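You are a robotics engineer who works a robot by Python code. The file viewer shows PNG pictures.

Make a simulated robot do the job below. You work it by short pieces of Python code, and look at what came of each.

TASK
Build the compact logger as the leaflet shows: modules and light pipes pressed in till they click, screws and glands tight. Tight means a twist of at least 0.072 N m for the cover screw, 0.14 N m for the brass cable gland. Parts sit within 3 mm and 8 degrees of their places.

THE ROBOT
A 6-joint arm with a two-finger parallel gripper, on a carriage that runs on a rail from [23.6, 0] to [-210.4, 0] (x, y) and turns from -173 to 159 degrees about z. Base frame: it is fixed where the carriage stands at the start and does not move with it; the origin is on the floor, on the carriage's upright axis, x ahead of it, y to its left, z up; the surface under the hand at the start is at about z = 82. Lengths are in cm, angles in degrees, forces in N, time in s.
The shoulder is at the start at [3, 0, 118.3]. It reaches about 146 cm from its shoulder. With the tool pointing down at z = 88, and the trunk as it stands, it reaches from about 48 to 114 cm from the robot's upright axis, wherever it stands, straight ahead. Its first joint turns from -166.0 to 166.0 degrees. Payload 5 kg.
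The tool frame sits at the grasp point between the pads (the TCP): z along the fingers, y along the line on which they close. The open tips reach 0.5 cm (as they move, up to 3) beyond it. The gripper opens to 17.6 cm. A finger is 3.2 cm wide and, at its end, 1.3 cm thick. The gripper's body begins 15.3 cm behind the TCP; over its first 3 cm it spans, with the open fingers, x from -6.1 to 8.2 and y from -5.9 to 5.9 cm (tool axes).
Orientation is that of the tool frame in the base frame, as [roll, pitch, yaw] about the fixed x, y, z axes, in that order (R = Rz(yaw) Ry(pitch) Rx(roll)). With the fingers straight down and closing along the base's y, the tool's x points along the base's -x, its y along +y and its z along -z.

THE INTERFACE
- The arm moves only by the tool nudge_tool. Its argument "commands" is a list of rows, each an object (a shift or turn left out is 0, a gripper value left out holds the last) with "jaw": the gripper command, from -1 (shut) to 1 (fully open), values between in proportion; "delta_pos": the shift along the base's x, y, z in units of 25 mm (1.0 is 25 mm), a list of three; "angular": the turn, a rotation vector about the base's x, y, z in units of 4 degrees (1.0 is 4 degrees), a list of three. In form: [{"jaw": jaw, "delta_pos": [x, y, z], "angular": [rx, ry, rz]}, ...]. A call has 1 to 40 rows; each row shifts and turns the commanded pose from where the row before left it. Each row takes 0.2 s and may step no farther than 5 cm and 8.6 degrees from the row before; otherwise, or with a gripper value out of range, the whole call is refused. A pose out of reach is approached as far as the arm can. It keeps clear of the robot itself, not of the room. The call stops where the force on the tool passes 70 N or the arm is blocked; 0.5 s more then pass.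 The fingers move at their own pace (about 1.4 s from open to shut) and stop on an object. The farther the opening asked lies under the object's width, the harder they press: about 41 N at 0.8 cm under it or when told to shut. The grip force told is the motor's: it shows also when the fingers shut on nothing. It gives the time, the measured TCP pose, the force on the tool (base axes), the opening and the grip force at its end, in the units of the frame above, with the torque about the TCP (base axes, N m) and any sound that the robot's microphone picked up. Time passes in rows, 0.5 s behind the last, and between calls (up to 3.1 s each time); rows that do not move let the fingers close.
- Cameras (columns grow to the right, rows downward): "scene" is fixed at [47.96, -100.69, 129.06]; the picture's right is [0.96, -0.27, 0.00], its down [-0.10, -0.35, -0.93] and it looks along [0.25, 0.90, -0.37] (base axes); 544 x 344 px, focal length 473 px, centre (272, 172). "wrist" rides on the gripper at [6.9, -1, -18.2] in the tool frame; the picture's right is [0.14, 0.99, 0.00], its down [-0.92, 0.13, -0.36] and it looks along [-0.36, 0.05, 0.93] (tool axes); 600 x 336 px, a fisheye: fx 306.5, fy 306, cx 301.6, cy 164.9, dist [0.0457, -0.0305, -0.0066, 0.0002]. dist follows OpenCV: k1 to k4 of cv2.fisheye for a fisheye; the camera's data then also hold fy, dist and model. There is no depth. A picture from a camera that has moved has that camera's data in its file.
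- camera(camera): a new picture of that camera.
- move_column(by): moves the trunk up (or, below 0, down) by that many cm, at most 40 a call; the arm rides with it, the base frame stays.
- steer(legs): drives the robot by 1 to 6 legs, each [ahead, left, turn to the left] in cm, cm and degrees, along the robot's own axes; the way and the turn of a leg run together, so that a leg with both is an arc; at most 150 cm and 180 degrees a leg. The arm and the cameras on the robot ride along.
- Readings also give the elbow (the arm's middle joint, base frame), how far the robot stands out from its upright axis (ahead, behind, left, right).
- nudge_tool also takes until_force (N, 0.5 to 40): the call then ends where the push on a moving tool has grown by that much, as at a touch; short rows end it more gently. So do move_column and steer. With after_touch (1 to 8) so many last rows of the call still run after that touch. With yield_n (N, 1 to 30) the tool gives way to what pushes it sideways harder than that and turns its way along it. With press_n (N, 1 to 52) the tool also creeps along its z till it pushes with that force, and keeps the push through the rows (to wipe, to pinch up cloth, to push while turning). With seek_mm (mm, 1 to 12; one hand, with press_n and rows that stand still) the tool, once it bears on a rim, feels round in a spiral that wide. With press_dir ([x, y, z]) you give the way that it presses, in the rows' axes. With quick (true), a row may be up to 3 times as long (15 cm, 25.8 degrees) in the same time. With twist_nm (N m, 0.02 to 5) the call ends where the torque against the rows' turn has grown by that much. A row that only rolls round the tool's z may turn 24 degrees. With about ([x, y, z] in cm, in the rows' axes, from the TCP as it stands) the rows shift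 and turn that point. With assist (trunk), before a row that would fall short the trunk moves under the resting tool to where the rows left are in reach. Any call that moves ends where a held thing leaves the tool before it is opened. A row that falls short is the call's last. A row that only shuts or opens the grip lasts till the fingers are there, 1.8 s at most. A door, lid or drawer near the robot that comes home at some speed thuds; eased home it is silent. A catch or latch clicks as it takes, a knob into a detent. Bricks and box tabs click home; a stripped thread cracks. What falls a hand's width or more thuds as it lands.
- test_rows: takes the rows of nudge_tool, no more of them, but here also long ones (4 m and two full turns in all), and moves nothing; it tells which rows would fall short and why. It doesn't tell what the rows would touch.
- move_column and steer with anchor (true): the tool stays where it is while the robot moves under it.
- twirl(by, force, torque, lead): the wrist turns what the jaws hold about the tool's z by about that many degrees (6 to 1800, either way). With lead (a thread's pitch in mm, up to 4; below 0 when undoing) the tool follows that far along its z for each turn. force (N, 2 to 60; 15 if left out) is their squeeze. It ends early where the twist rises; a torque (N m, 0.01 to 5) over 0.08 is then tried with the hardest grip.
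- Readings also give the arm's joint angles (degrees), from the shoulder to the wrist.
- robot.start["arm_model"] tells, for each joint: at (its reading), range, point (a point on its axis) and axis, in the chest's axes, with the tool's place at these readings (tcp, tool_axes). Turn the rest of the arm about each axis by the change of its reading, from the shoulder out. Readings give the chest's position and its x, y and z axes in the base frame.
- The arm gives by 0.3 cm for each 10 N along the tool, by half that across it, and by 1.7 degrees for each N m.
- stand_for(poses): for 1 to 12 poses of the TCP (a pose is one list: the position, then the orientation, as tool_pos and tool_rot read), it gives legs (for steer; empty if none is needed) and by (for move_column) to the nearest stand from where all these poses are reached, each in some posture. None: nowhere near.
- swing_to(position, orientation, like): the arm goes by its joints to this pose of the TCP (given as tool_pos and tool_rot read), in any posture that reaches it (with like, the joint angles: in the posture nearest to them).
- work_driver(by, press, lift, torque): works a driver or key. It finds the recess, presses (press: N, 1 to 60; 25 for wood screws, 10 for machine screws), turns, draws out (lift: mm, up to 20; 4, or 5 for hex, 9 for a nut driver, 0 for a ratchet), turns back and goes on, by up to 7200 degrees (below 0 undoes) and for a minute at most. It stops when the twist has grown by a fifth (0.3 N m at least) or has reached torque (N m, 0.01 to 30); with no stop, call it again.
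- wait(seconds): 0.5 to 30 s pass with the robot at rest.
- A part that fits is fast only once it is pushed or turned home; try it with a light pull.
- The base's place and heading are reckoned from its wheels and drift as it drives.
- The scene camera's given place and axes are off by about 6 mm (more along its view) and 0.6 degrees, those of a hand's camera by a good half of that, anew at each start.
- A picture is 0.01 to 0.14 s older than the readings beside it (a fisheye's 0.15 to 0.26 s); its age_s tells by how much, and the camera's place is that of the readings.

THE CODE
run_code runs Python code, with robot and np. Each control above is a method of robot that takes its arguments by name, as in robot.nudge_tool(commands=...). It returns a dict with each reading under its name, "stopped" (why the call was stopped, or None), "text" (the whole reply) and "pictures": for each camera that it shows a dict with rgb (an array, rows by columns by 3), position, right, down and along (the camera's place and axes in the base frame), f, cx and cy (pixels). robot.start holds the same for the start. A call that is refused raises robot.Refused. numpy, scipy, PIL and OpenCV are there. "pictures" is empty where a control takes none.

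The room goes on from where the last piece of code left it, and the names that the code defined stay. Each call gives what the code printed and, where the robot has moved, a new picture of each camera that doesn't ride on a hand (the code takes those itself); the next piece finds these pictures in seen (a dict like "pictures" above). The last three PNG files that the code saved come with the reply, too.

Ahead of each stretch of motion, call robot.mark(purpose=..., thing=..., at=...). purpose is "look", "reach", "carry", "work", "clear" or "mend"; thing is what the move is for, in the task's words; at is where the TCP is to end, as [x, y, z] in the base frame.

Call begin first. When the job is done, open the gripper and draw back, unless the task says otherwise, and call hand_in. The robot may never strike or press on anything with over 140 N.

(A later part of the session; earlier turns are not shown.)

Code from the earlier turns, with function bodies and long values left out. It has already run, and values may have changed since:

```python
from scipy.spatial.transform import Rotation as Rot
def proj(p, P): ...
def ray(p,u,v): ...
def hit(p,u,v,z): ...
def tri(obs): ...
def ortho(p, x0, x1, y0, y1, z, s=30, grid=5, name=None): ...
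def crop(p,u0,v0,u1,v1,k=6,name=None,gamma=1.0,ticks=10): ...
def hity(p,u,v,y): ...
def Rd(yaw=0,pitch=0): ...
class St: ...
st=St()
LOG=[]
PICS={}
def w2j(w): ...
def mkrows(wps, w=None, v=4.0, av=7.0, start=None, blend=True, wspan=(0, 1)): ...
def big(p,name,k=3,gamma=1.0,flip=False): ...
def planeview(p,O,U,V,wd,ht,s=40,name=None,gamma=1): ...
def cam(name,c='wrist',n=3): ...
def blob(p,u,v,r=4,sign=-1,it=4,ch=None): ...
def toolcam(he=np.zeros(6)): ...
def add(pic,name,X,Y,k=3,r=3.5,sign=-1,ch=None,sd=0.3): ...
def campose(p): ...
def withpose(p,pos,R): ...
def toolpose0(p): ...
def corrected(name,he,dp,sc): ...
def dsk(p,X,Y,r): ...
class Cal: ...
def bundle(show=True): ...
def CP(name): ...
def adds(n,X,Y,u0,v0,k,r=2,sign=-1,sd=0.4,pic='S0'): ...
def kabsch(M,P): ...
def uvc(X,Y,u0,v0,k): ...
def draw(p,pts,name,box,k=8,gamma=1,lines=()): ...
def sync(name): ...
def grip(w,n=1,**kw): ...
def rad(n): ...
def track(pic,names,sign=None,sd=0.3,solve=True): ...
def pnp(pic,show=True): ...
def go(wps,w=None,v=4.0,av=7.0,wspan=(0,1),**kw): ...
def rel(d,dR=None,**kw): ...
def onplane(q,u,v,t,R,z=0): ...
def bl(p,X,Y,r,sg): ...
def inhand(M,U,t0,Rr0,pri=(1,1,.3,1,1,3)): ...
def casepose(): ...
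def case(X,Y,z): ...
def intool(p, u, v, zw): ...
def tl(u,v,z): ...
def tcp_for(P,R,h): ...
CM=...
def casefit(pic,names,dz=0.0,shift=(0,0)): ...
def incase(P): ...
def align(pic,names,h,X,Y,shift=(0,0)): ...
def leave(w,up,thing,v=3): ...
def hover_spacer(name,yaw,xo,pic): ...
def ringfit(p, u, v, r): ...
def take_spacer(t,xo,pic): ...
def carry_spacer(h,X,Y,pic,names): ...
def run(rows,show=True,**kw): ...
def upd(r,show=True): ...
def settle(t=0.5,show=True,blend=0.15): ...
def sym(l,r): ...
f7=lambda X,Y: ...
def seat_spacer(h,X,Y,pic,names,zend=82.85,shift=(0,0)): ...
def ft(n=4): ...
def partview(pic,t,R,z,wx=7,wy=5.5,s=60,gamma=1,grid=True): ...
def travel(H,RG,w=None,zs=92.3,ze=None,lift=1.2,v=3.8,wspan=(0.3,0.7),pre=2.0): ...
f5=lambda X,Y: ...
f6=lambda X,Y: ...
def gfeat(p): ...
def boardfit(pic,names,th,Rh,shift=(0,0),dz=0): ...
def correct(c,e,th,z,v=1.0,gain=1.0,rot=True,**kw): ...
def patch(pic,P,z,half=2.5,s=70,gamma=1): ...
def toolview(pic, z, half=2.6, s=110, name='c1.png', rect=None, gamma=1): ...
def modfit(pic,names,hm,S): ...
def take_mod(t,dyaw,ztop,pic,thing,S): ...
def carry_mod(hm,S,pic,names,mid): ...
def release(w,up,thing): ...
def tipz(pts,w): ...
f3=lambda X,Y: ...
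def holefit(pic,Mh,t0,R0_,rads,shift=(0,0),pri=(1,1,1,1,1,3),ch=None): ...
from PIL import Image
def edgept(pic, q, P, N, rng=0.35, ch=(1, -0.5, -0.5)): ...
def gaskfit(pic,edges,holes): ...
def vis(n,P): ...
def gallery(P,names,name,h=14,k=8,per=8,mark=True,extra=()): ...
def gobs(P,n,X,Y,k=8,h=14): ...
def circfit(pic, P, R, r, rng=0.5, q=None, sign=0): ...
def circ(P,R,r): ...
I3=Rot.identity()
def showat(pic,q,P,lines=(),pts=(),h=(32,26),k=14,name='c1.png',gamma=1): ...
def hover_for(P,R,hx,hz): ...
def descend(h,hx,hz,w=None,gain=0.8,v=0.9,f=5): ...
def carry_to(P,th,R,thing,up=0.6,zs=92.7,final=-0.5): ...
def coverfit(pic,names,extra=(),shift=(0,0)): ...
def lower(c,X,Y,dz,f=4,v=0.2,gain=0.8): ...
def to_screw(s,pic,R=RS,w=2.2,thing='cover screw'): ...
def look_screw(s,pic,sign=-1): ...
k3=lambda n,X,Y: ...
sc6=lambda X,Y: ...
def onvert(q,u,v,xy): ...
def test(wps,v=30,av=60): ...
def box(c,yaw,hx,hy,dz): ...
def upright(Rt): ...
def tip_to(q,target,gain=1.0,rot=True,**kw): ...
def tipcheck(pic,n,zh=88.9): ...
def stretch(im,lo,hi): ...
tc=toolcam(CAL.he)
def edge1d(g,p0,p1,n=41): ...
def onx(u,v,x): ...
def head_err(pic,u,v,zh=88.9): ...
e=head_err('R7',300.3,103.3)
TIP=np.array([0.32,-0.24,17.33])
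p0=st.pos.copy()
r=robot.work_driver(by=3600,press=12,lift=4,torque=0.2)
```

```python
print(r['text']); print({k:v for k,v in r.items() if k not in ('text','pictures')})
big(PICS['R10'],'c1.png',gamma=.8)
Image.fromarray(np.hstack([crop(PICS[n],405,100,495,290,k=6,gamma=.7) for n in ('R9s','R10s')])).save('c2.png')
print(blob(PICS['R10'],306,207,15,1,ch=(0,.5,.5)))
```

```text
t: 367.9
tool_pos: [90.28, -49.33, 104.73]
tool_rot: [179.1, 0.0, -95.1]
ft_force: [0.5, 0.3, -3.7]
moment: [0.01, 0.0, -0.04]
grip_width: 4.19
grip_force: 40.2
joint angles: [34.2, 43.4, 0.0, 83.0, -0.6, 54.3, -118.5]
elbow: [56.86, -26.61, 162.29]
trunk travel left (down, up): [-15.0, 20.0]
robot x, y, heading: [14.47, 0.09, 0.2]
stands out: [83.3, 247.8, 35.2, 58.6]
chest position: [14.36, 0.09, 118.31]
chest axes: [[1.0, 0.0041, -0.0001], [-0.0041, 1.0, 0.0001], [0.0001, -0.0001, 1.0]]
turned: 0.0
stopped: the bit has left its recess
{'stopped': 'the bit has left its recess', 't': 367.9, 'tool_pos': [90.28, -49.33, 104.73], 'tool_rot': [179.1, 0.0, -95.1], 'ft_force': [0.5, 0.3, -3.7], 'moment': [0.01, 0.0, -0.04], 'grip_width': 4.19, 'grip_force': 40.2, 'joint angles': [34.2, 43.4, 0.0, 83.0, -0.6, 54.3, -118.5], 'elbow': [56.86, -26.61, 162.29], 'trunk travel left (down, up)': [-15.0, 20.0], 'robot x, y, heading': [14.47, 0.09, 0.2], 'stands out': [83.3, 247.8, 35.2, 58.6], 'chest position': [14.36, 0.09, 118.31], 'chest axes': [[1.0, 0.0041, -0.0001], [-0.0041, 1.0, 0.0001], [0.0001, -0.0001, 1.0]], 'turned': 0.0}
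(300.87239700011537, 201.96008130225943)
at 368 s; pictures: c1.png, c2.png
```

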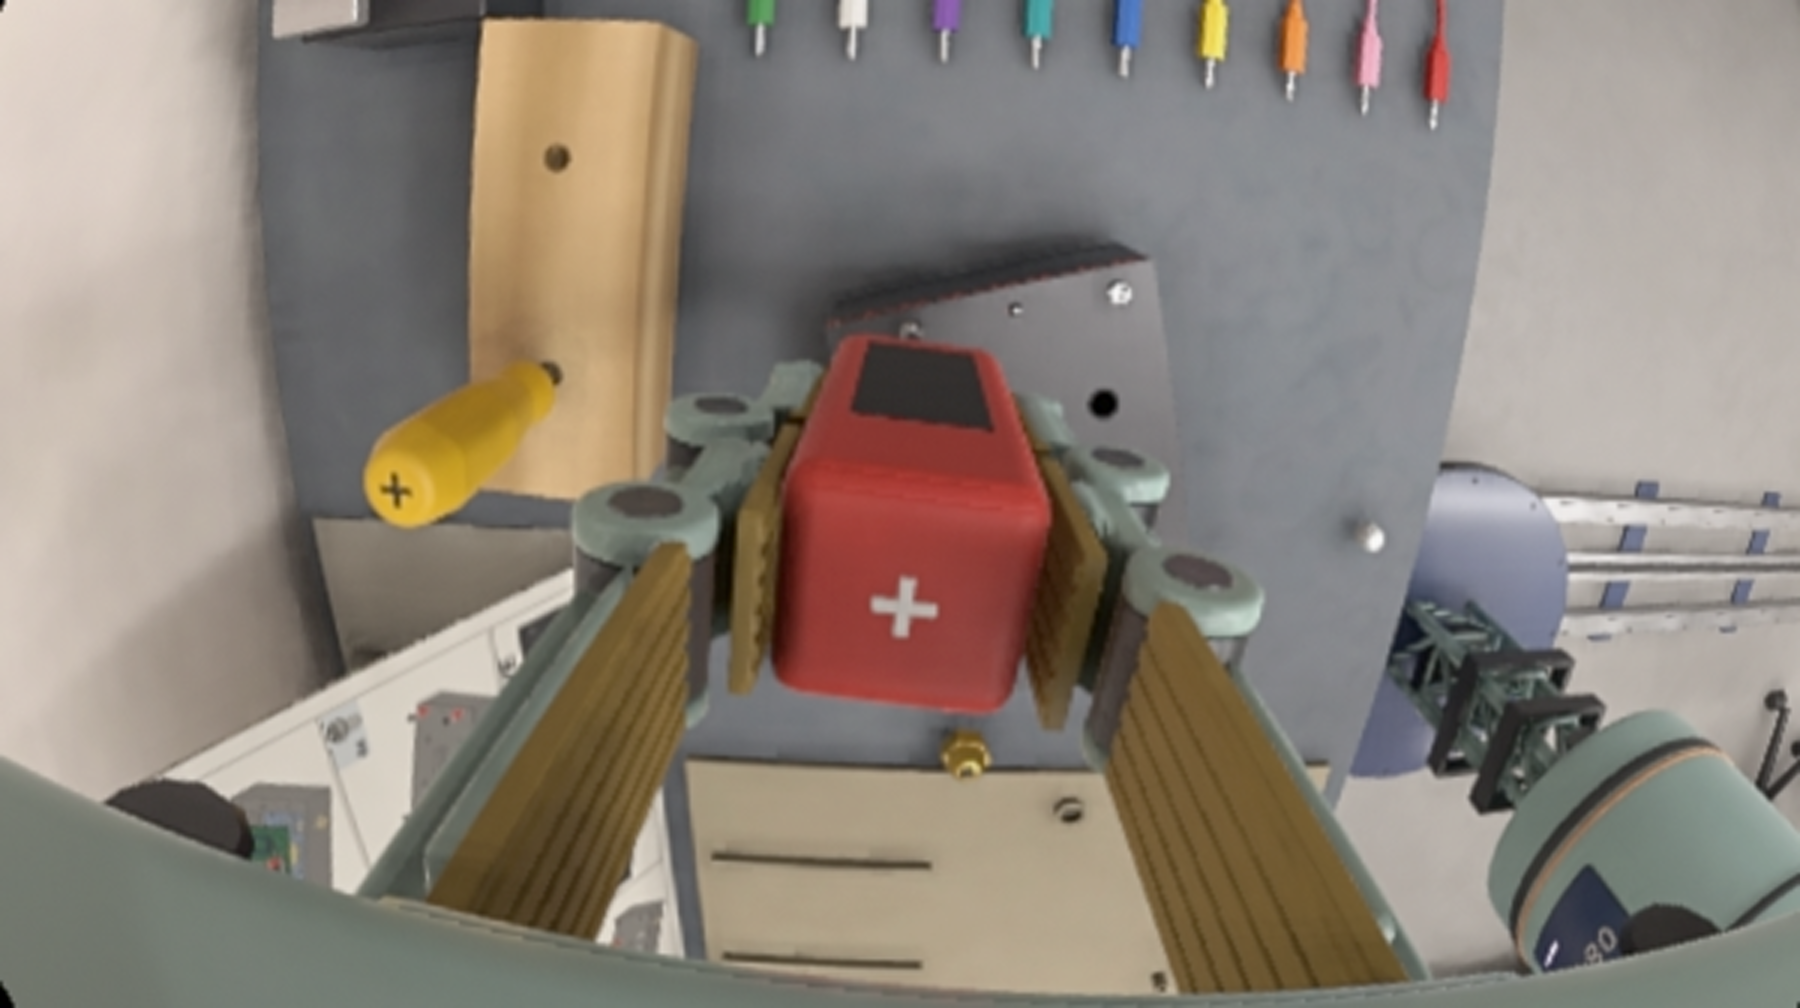

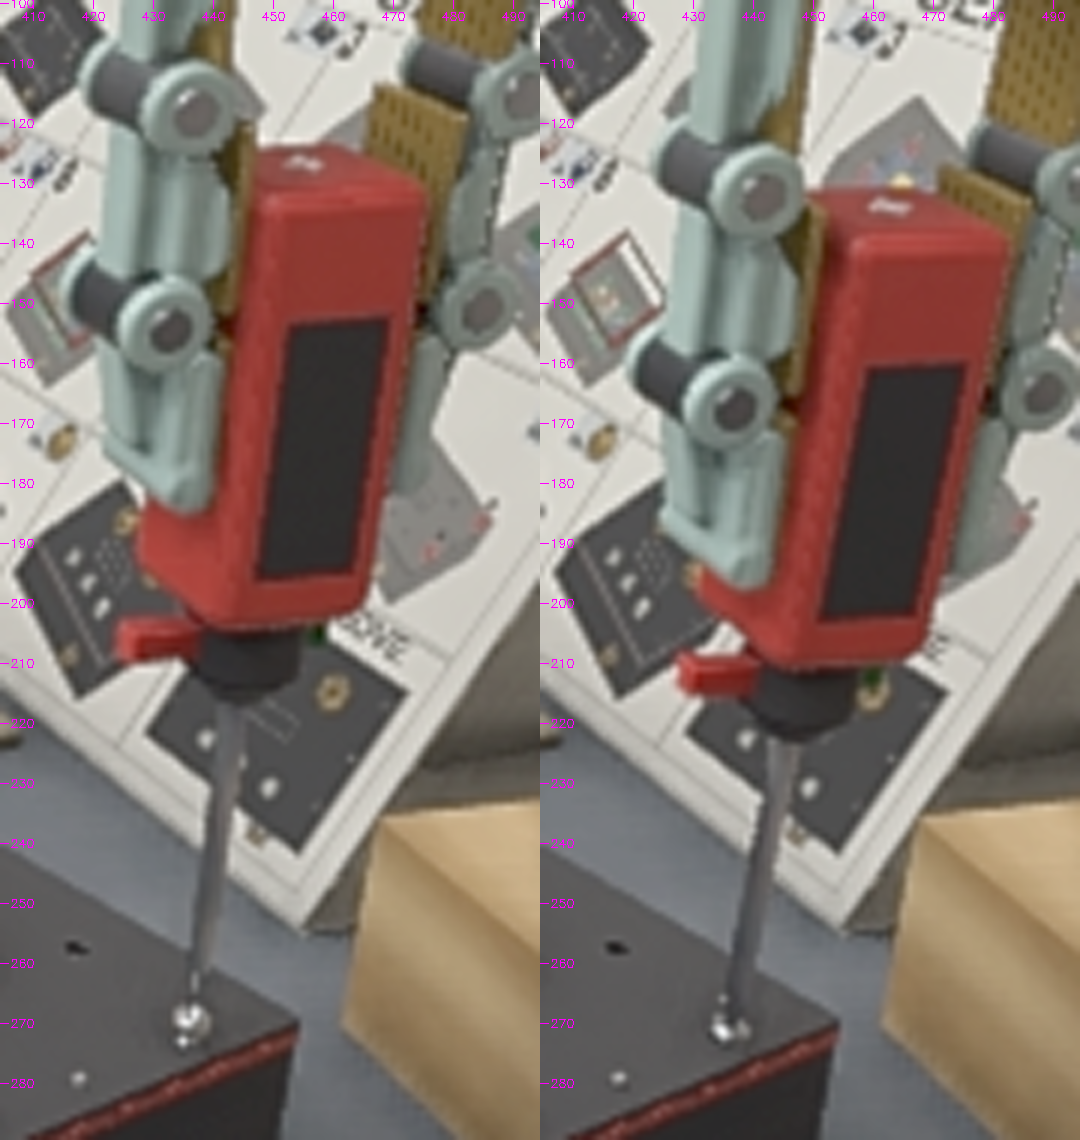

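```python
robot.mark(purpose='work',thing='cover screw',at=(st.pos+[0,0,-0.3]).tolist())
still=lambda n,j=None:[dict(jaw=st.jaw if j is None else j,delta_pos=[0,0,0],angular=[0,0,0]) for i in range(n)]
c=robot.camera(camera='scene'); print([k for k in c if k!='pictures'])
r=run(still(8),press_n=13); print(r['text'].split('chest axes')[1])
for i in range(3): r=upd(robot.wait(seconds=0.5))
cam('R11'); print(blob(PICS['R11'],301,202,15,1,ch=(0,.5,.5)))
```

```text
['stopped', 'text', 'taken']
t 369.8 pos [90.21, -49.36, 104.69] rot [178.9, -0.8, -95.0] F [-0.9, -1.5, 10.2] M [-0.18, 0.2, 0.05] w 4.19 gf 40.1 stop  ['mean force: [-0.49, -0.09, 8.54]']
: [[1.0, 0.0041, 0.0003], [-0.0041, 1.0, -0.0004], [-0.0003, 0.0003, 1.0]]
t 370.7 pos [90.3, -49.39, 104.37] rot [179.2, -0.5, -94.5] F [-1.3, -1.3, 16.0] M [-0.14, -0.1, 0.52] w 4.19 gf 41.1 stop  ['mean force: [-0.51, -1.74, 10.59]']
t 371.6 pos [90.19, -49.38, 104.39] rot [179.5, 0.0, -95.1] F [-1.4, 0.0, 14.1] M [0.36, 0.49, 0.07] w 4.19 gf 39.9 stop  ['mean force: [-0.36, -0.74, 8.25]']
t 372.5 pos [90.38, -49.29, 104.35] rot [179.2, -0.3, -95.0] F [0.3, -1.3, 5.1] M [-0.23, -0.01, 0.16] w 4.19 gf 40.1 stop  ['mean force: [0.64, -0.78, 6.13]']
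(301.0924615008779, 202.70573273221646)
at 375 s; pictures: scene
```

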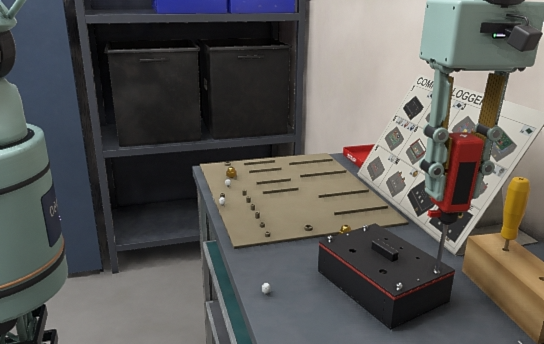

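```python
robot.mark(purpose='clear',thing='cover screw',at=(st.pos+[0,0,2.2]).tolist())
r=run([dict(jaw=-1,delta_pos=[0,0,0.45],angular=[0,0,0]),dict(jaw=-1,delta_pos=[0,0,0.4],angular=[0,0,0])]); print(r['text'].split('chest axes')[1]); settle()
cam('R12',n=6); cam('R12s','scene',n=8); print(blob(PICS['R12'],301,202,15,1,ch=(0,.5,.5)))
Image.fromarray(np.hstack([crop(PICS[n],420,240,460,285,k=16,gamma=.7) for n in ('R9s','R12s')])).save('c2.png')
crop(PICS['R12'],275,85,345,135,k=16,name='c1.png',gamma=0.7)
print([ (l['t'],l.get('heard')) for l in LOG if l.get('heard')])
```

```text
t 376.0 pos [90.14, -49.25, 106.22] rot [179.1, -0.1, -95.2] F [0.1, -0.2, -2.5] M [0.02, 0.03, -0.01] w 4.19 gf 40.3 stop  []
: [[1.0, 0.0042, -0.0001], [-0.0042, 1.0, 0.0], [0.0001, 0.0, 1.0]]
t 376.5 pos [90.16, -49.26, 106.18] rot [179.1, -0.1, -95.2] F [0.3, 0.1, -3.7] M [0.02, 0.0, -0.04] w 4.19 gf 40.8 stop  ['mean force: [0.07, 0.23, -3.38]']
(300.8438889010205, 203.2390157402317)
[(145.7, 'snap'), (164.0, 'snap'), (177.8, 'snap')]
at 377 s; pictures: scene, c2.png, c1.png
```

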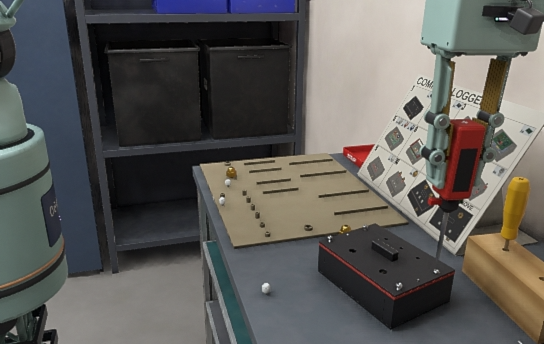

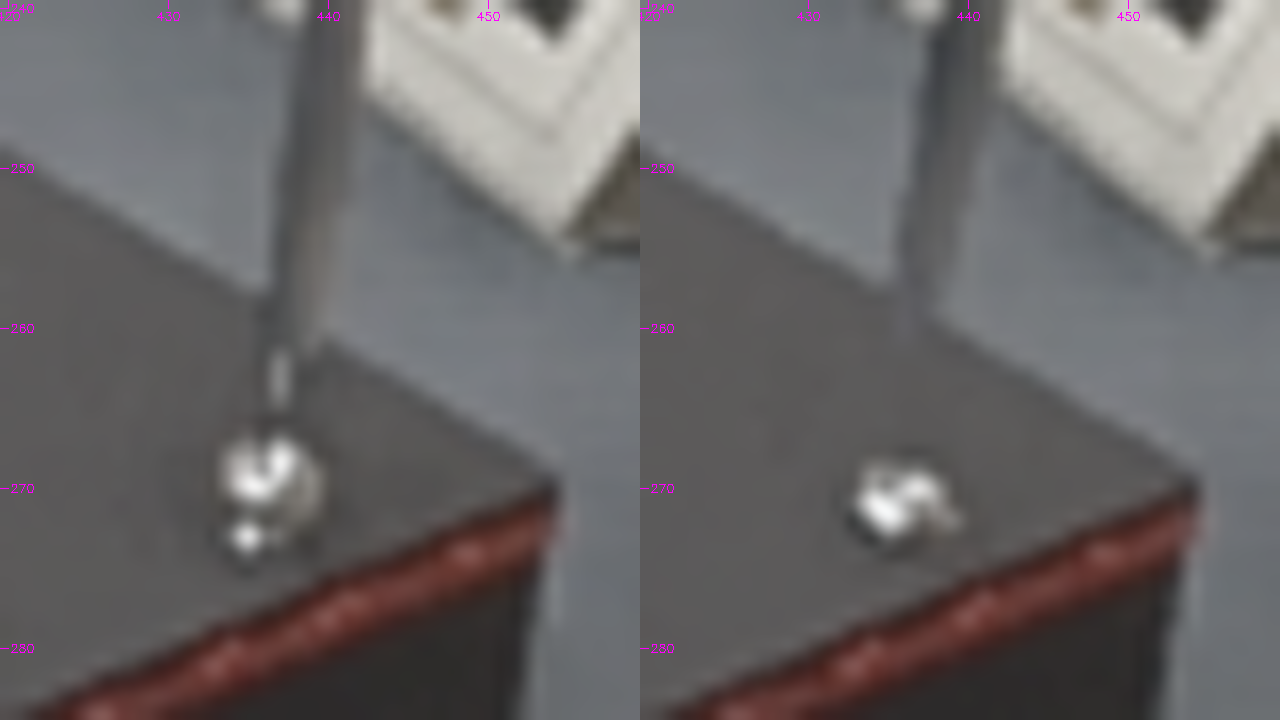

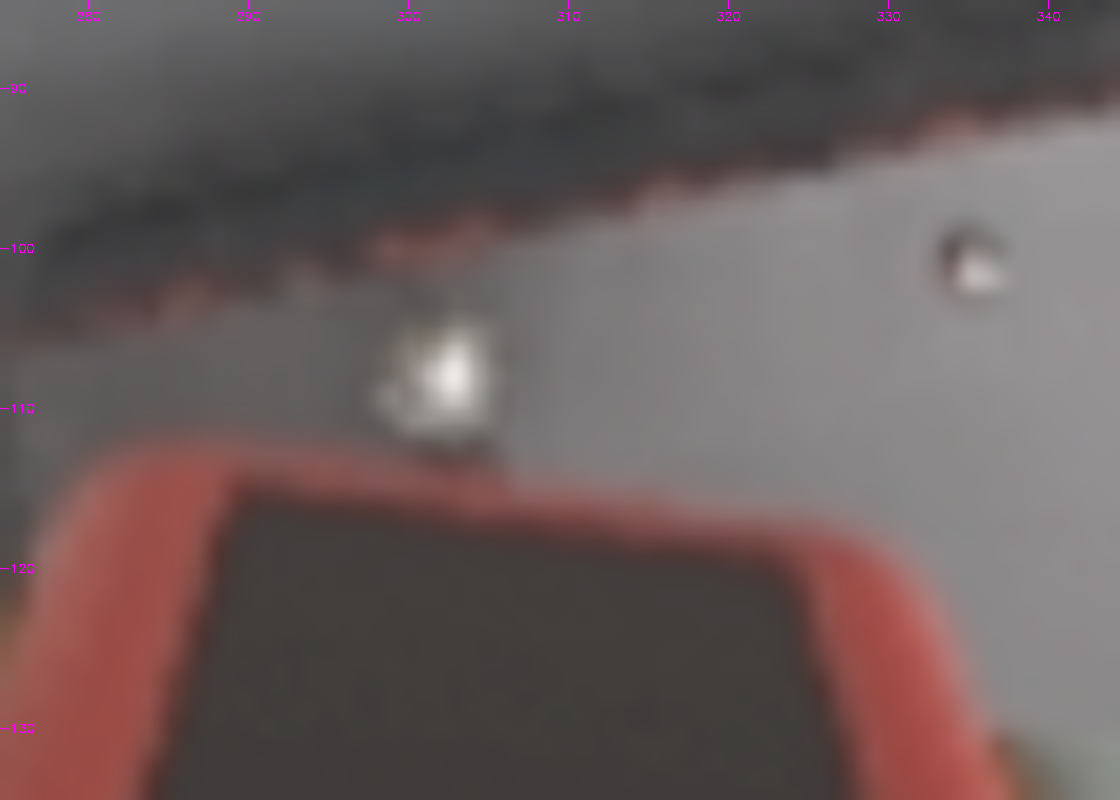

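```python
def patchfit(n,ul,ur,ll,lr):
    g=PICS[n]['rgb'].astype(np.float32)@np.array([.3,.59,.11],np.float32); ul,ur,ll,lr=[np.array(a,float) for a in (ul,ur,ll,lr)]
    E=lambda a,b,d,ts:np.array([onx(*edge1d(g,a+(b-a)*t-d,a+(b-a)*t+d),2.1) for t in ts])
    ts=np.linspace(.15,.85,15); Lp=E(ul,ll,np.array([3.,0]),ts); Rp=E(ur,lr,np.array([3.,0]),ts); U=E(ul,ur,np.array([0,3.]),ts); Lo=E(ll,lr,np.array([0,2.]),ts)
    m=(np.polyfit(Lp[:,2],Lp[:,1],1)+np.polyfit(Rp[:,2],Rp[:,1],1))/2
    print(n,'mid',m,'upper z',U[:,2].mean().round(2),'lower z',Lo[:,2].mean().round(2),'width',(Rp[:,1].mean()-Lp[:,1].mean()).round(3)); return m
crop(PICS['R12'],262,98,356,160,k=14,name='c1.png',gamma=.7)
m=patchfit('R6',(287.5,132.5),(331.7,139),(289.3,110.6),(322.6,114.5))
m=patchfit('R12',(283.5,138),(331,144.5),(289,114.6),(324,118.8)); print(np.polyval(m,[-5.9,1,16.2]))
for z in (-5.7,-5.9,-6.1): print(z,tl(300.85,203.2,z))
print('seated head in R10',tl(303.6,110.8,16.2),' now',tl(303.1,112.2,15.95))
g=PICS['R12']['rgb'].astype(float)
for v in range(108,117): print(v,' '.join('%3d'%x for x in g[v,297:311,1]))
q=CP('R12'); qs=CP('R12s')
draw(qs,[q['t']+q['Rt'].apply([0.0,0.08,z]) for z in (14,15,16,16.2)],'c2.png',(420,240,460,285),k=16,gamma=.7)
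```

```text
R6 mid [-0.014  0.115] upper z -1.55 lower z 5.25 width 2.639
R12 mid [0.01  0.008] upper z -2.46 lower z 3.68 width 2.656
[-0.052  0.019  0.174]
-5.7 [ 0.049 -0.059 -5.7  ]
-5.9 [ 0.157 -0.074 -5.9  ]
-6.1 [ 0.265 -0.088 -6.1  ]
seated head in R10 [ 0.037  0.183 16.2  ]  now [-0.082  0.141 15.95 ]
108  59  63  76  97 140 189 222 161 109  82  78  80  84  87
109  59  75  96  93 124 168 196 150 104  78  79  81  84  88
110  58  71  91  97 116 137 148 127  96  77  80  82  85  88
111  57  59  71  95 104 105 102  98  86  78  83  83  86  89
112  58  57  58  64  64  66  70  63  65  77  84  85  87  90
113  57  57  56  53  47  44  48  48  56  69  82  84  85  88
114  54  56  55  54  50  46  45  50  54  63  78  80  81  84
115  48  50  51  51  50  50  48  52  53  57  69  72  73  74
116  34  34  35  38  38  39  43  48  49  50  54  56  57  58
at 377 s; pictures: c1.png, c2.png
```

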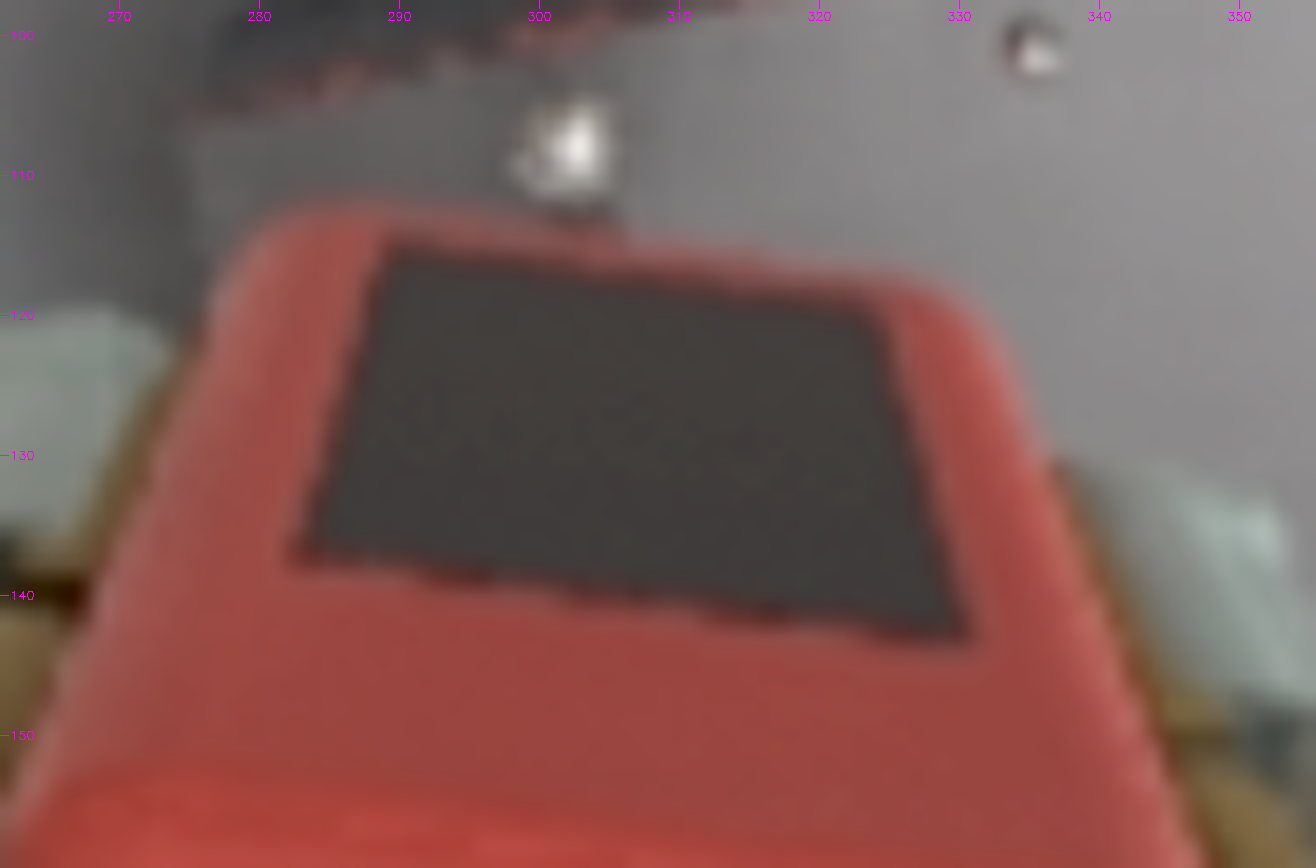

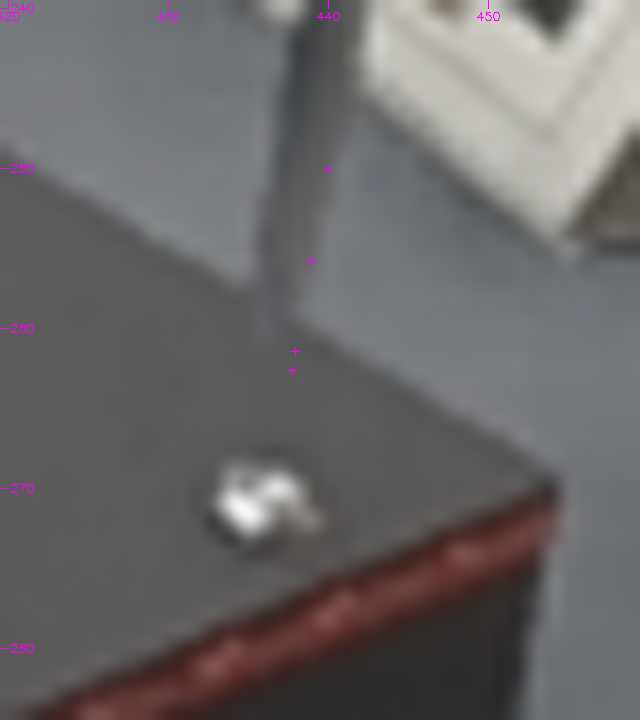

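```python
TIP=np.array([-0.09,0.12,16.15]); AX=np.array([-0.25,0.18,22.]); AX/=np.linalg.norm(AX)
def next_screw(pic0,n,pic,bias=(0,0)):
    q=CP(pic0); p,R=tip_to(q,case(CM[n][0]+bias[0],CM[n][1]+bias[1],89.45)); robot.mark(purpose='work',thing='cover screw',at=(p-[0,0,1.2]).tolist())
    c=st.cmd.copy(); u=p-c; u[2]=0; u/=np.linalg.norm(u); zt=p[2]+1.5
    go([(np.r_[(c+u*0.8)[:2],zt],R),(np.r_[(p-u*1.0)[:2],zt],R),(p+[0,0,0.5],R),(p,R)],v=2.5,show=False); settle()
    return tipcheck(pic,n)
q=next_screw('R12','h1','T1'); print(proj(tc,TIP),proj(tc,TIP+[0,0,.5]))
```

```text
t 379.5 pos [77.71, -35.61, 105.8] rot [-179.4, -0.9, -95.1] F [-0.6, -0.8, -3.0] M [0.0, 0.02, 0.0] w 4.19 gf 40.1 stop  ['mean force: [-0.16, -0.24, -3.44]']
tip [ 8.116  4.726 89.579] head (8.1, 4.8) lean [0.252 0.126 0.   ]
[302.901 111.891] [302.888 111.031]
at 379 s; pictures: scene, c1.png
```

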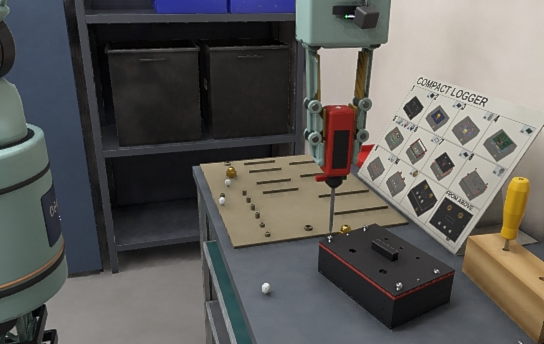

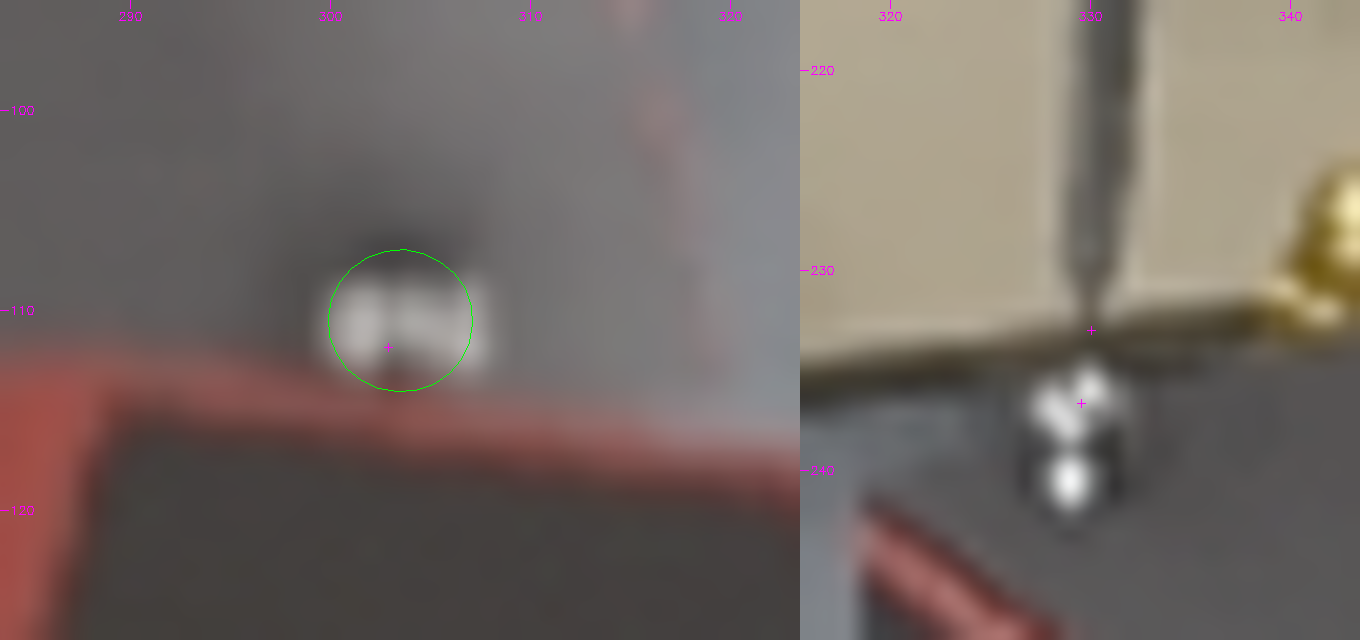

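```python
def set_bit(pic,u,v,gain=0.8):
    e=head_err(pic,u,v); d=np.r_[e[:2]*gain,0]
    go([(st.cmd+d+[0,0,-0.25],st.cR),(st.cmd+d+[0,0,-1.3],st.cR)],v=0.2,until_force=4); settle()
set_bit('T1',303.8,111.0)
q=tipcheck('T2','h1')
```

```text
head [ 8.158  4.82  88.9  ] err base [-0.101  0.016 -0.679]
t 381.6 pos [77.69, -35.8, 104.72] rot [-179.2, -1.1, -95.2] F [0.6, -0.5, -1.7] M [-0.1, -0.14, 0.0] w 4.19 gf 40.0 stop stopped in row 8: the force on the tool changed by as much as was aske []
t 382.1 pos [77.69, -35.8, 104.72] rot [-179.2, -1.1, -95.2] F [0.2, -1.2, -2.4] M [-0.07, -0.1, -0.01] w 4.19 gf 40.5 stop  ['mean force: [0.45, -0.68, -2.14]']
tip [ 7.936  4.695 88.596] head (8.1, 4.8) lean [0.41  0.264 0.   ]
at 382 s; pictures: scene, c1.png
```

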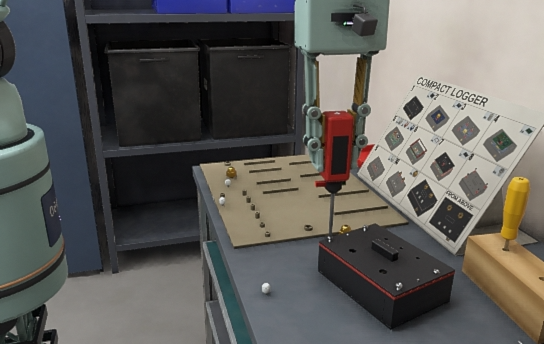

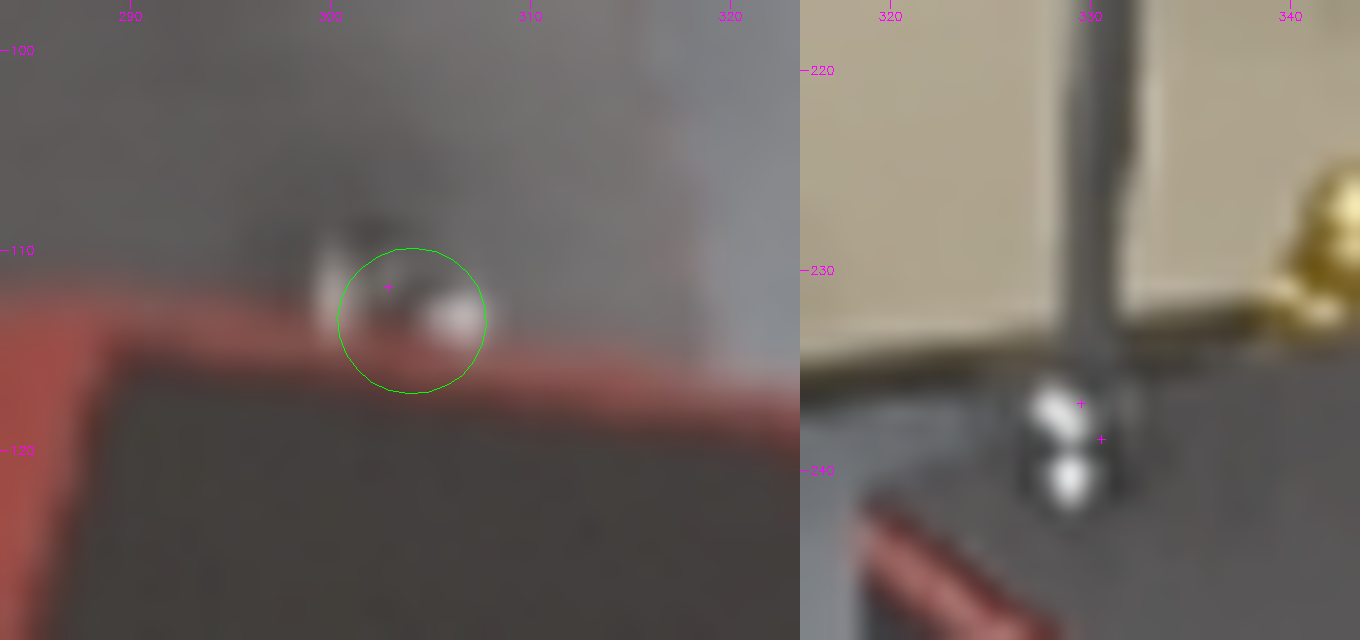

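```python
def drive(press=12,tw=0.15,n=20,tries=2):
    z0=st.pos[2]; out=[]
    for i in range(tries):
        r=run([dict(jaw=-1,delta_pos=[0,0,0],angular=[0,0,-0.025]) for k in range(n)],press_n=press,twist_nm=tw); out.append(r['text'].split('chest axes')[1].split('\n',1)[-1] if False else r['stopped'])
        print('   sank',round(z0-st.pos[2],2),r['stopped'])
        if r['stopped'] or abs(r['moment'][2])>0.15: break
    z=st.pos[2]; robot.mark(purpose='clear',thing='cover screw',at=(st.pos+[0,0,1.8]).tolist())
    run([dict(jaw=-1,delta_pos=[0,0,0.42],angular=[0,0,0]),dict(jaw=-1,delta_pos=[0,0,0.33],angular=[0,0,0])],show=False); settle()
drive()
q=tipcheck('T3','h1',88.55); print(blob(PICS['T3'],301,203,15,1,ch=(0,.5,.5)))
```

```text
t 386.3 pos [77.78, -35.91, 104.35] rot [-179.1, -0.8, -97.0] F [1.4, 0.1, 7.3] M [-0.09, -0.13, 0.05] w 4.19 gf 39.9 stop  []
   sank 0.37 None
t 387.8 pos [77.79, -35.83, 104.38] rot [-179.2, -0.7, -96.5] F [0.7, -0.5, -1.8] M [0.02, 0.02, 0.03] w 4.19 gf 40.3 stop stopped in row 3: the torque grew by the amount asked; the commanded p []
   sank 0.34 stopped in row 3: the torque grew by the amount asked; the commanded pose is now the measured one
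t 389.1 pos [77.64, -35.96, 106.04] rot [-179.2, -0.7, -96.5] F [-0.5, -0.5, -3.0] M [0.0, 0.0, -0.01] w 4.19 gf 39.7 stop  ['mean force: [0.03, 0.55, -3.06]']
tip [ 7.824  4.766 89.945] head (8.1, 4.8) lean [0.163 0.343 0.   ]
(300.9492338149955, 203.35060330529458)
at 389 s; pictures: scene, c1.png
```

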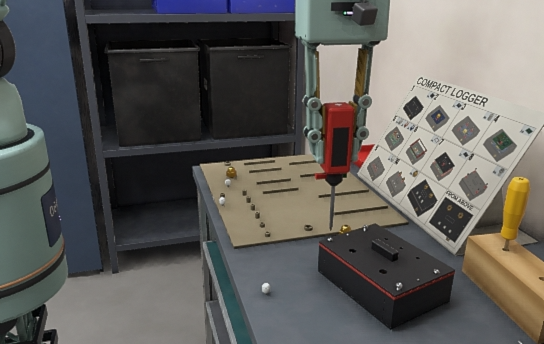

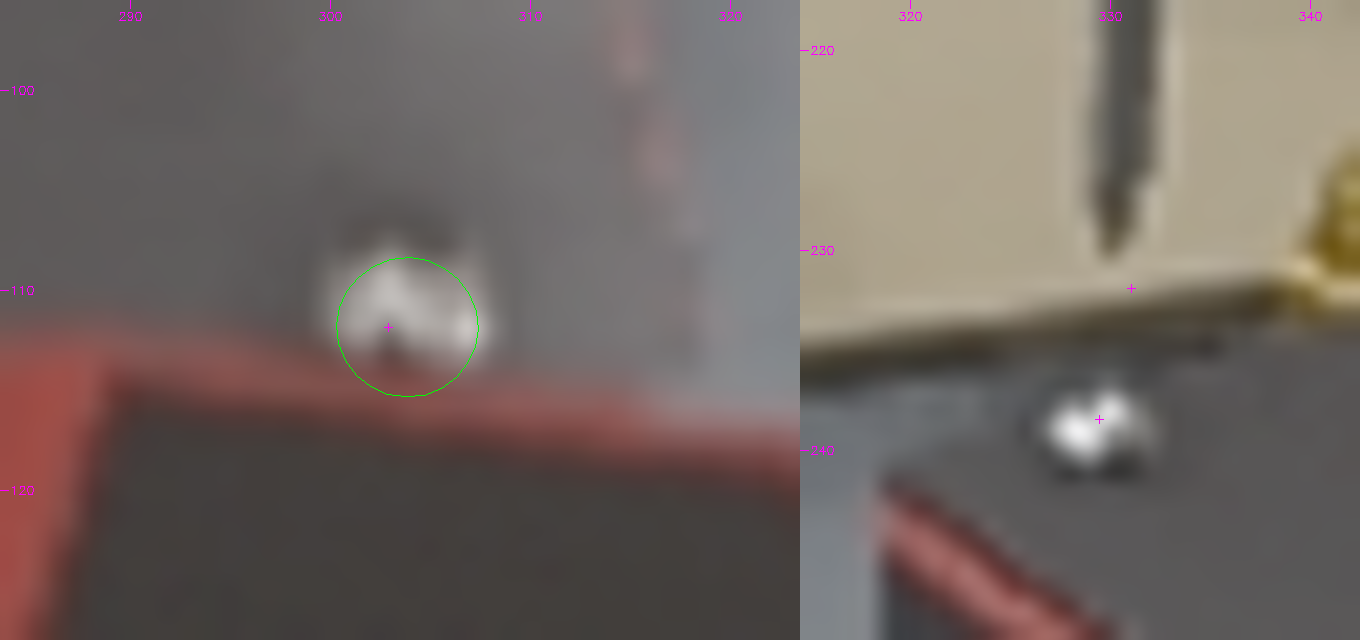

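```python
st.cR=Rot.from_euler('z',1.5,degrees=True)*st.cR*I3
# (the extra yaw is folded into the rows below)
cR_true=Rot.from_euler('z',-1.5,degrees=True)*st.cR; st.cR=cR_true
def next_screw(pic0,n,pic,bias=(0,0)):
    q=CP(pic0); p,R=tip_to(q,case(CM[n][0]+bias[0],CM[n][1]+bias[1],89.4)); R=Rot.from_euler('z',-94.9-st.last['tool_rot'][2],degrees=True)*R
    robot.mark(purpose='work',thing='cover screw',at=(p-[0,0,1.2]).tolist())
    c=st.cmd.copy(); u=p-c; u[2]=0; L=np.linalg.norm(u); u/=L; zt=p[2]+(1.5 if L>10 else 0.8)
    go([(np.r_[(c+u*0.8)[:2],zt],R),(np.r_[(p-u*1.0)[:2],zt],R),(p+[0,0,0.4],R),(p,R)],v=2.5,show=False); settle()
    return tipcheck(pic,n)
q=next_screw('T3','h2','T4')
```

```text
t 391.2 pos [85.49, -33.43, 105.63] rot [-179.6, -0.7, -95.2] F [0.1, 0.9, -2.9] M [0.0, 0.0, -0.02] w 4.19 gf 39.9 stop  ['mean force: [-0.19, 0.08, -3.17]']
tip [ 8.336 -3.25  89.467] head (8.1, -3.2) lean [-0.065 -0.077 -0.   ]
at 391 s; pictures: scene, c1.png
```

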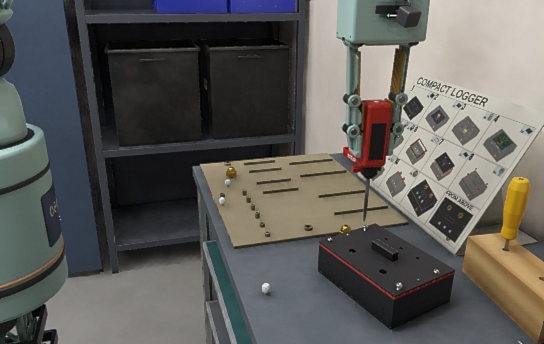

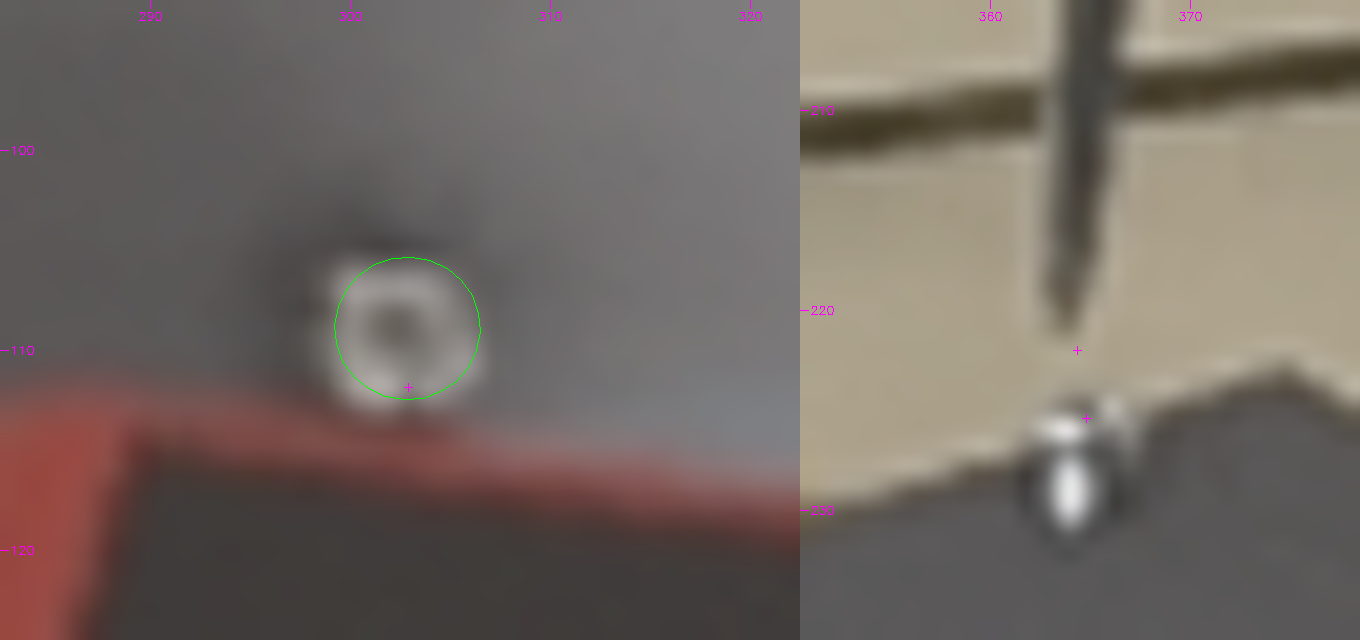

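```python
set_bit('T4',302.6,109.2,gain=0.7)
q=tipcheck('T5','h2')
```

```text
head [ 8.124 -3.239 88.9  ] err base [ 0.046 -0.207 -0.567]
t 393.3 pos [85.46, -33.5, 104.85] rot [-179.6, -1.1, -95.4] F [-0.3, -0.6, -2.8] M [0.06, 0.0, -0.02] w 4.19 gf 40.0 stop stopped in row 8: the force on the tool changed by as much as was aske []
t 393.8 pos [85.44, -33.56, 104.84] rot [-179.3, -0.7, -94.8] F [0.2, -0.8, -2.9] M [0.04, -0.02, -0.02] w 4.19 gf 40.1 stop  ['mean force: [-0.18, 0.49, -1.6]']
tip [ 8.038 -3.389 88.641] head (8.1, -3.2) lean [-0.042  0.321  0.   ]
at 394 s; pictures: scene, c1.png
```

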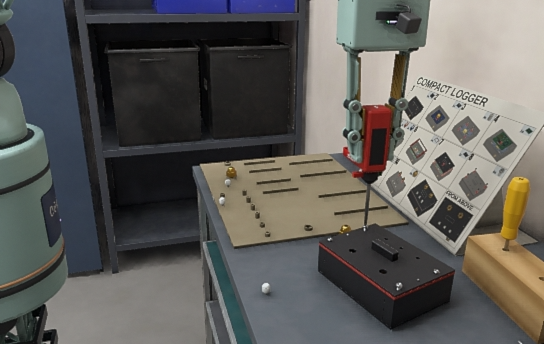

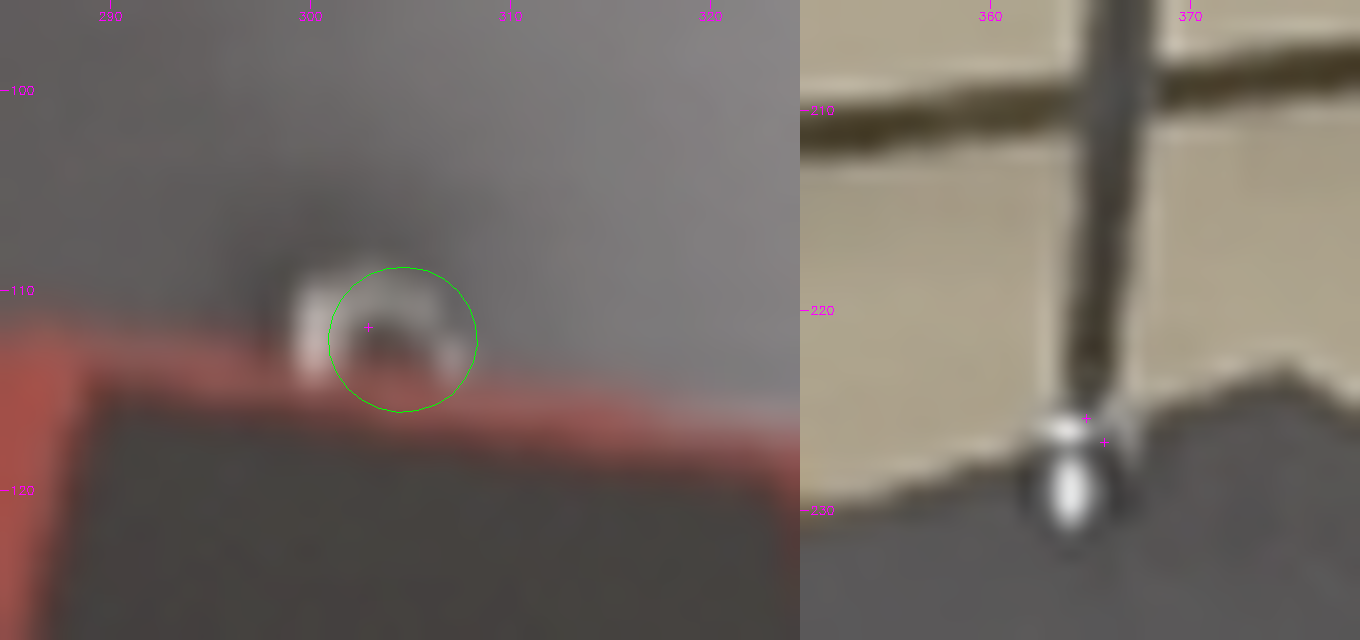

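```python
drive(n=32)
q=tipcheck('T6','h2',88.55); print(blob(PICS['T6'],301,203,15,1,ch=(0,.5,.5)))
```

```text
t 399.9 pos [85.61, -33.65, 104.3] rot [-179.8, -0.7, -97.4] F [0.6, -0.7, -0.9] M [0.25, 0.07, -0.02] w 4.19 gf 39.8 stop stopped in row 29: the torque grew by the amount asked; the commanded  []
   sank 0.54 stopped in row 29: the torque grew by the amount asked; the commanded pose is now the measured one
t 401.4 pos [85.57, -33.61, 106.08] rot [-179.8, -0.7, -97.4] F [0.1, 0.4, -2.9] M [0.04, -0.02, 0.02] w 4.19 gf 40.4 stop  ['mean force: [0.1, 0.15, -3.19]']
tip [ 8.111 -3.324 89.97 ] head (8.1, -3.2) lean [-0.113 -0.186 -0.   ]
(301.0001594997563, 204.68789749736382)
at 401 s; pictures: scene, c1.png
```

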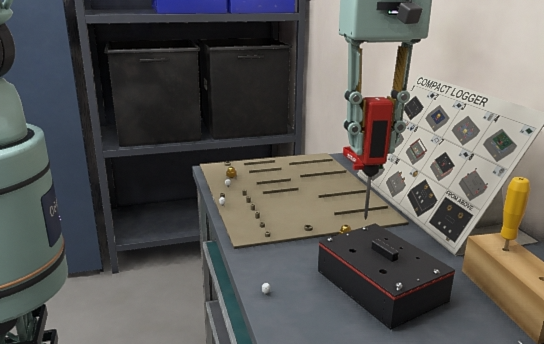

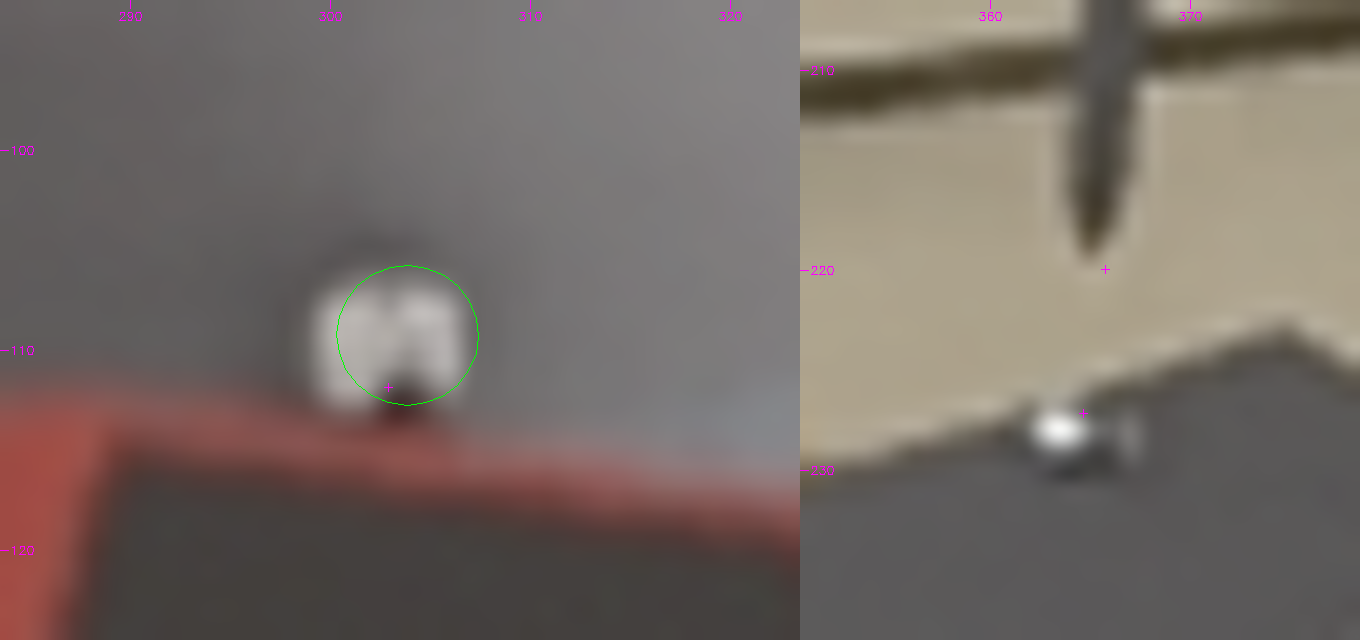

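```python
TIP=np.array([-0.10,0.19,16.07]); AX=np.array([-0.22,0.25,22.]); AX/=np.linalg.norm(AX)
q=next_screw('T6','h3','T7'); print(proj(tc,TIP),proj(tc,TIP+[0,0,.5]))
```

```text
t 404.2 pos [81.97, -51.45, 105.48] rot [-179.2, -0.7, -95.2] F [-0.6, 0.8, -4.1] M [-0.04, 0.0, 0.02] w 4.19 gf 40.3 stop  ['mean force: [0.05, -0.16, -3.14]']
tip [-8.208  4.84  89.36 ] head (-8.1, 4.8) lean [0.199 0.07  0.   ]
[303.502 112.199] [303.481 111.333]
at 404 s; pictures: scene, c1.png
```

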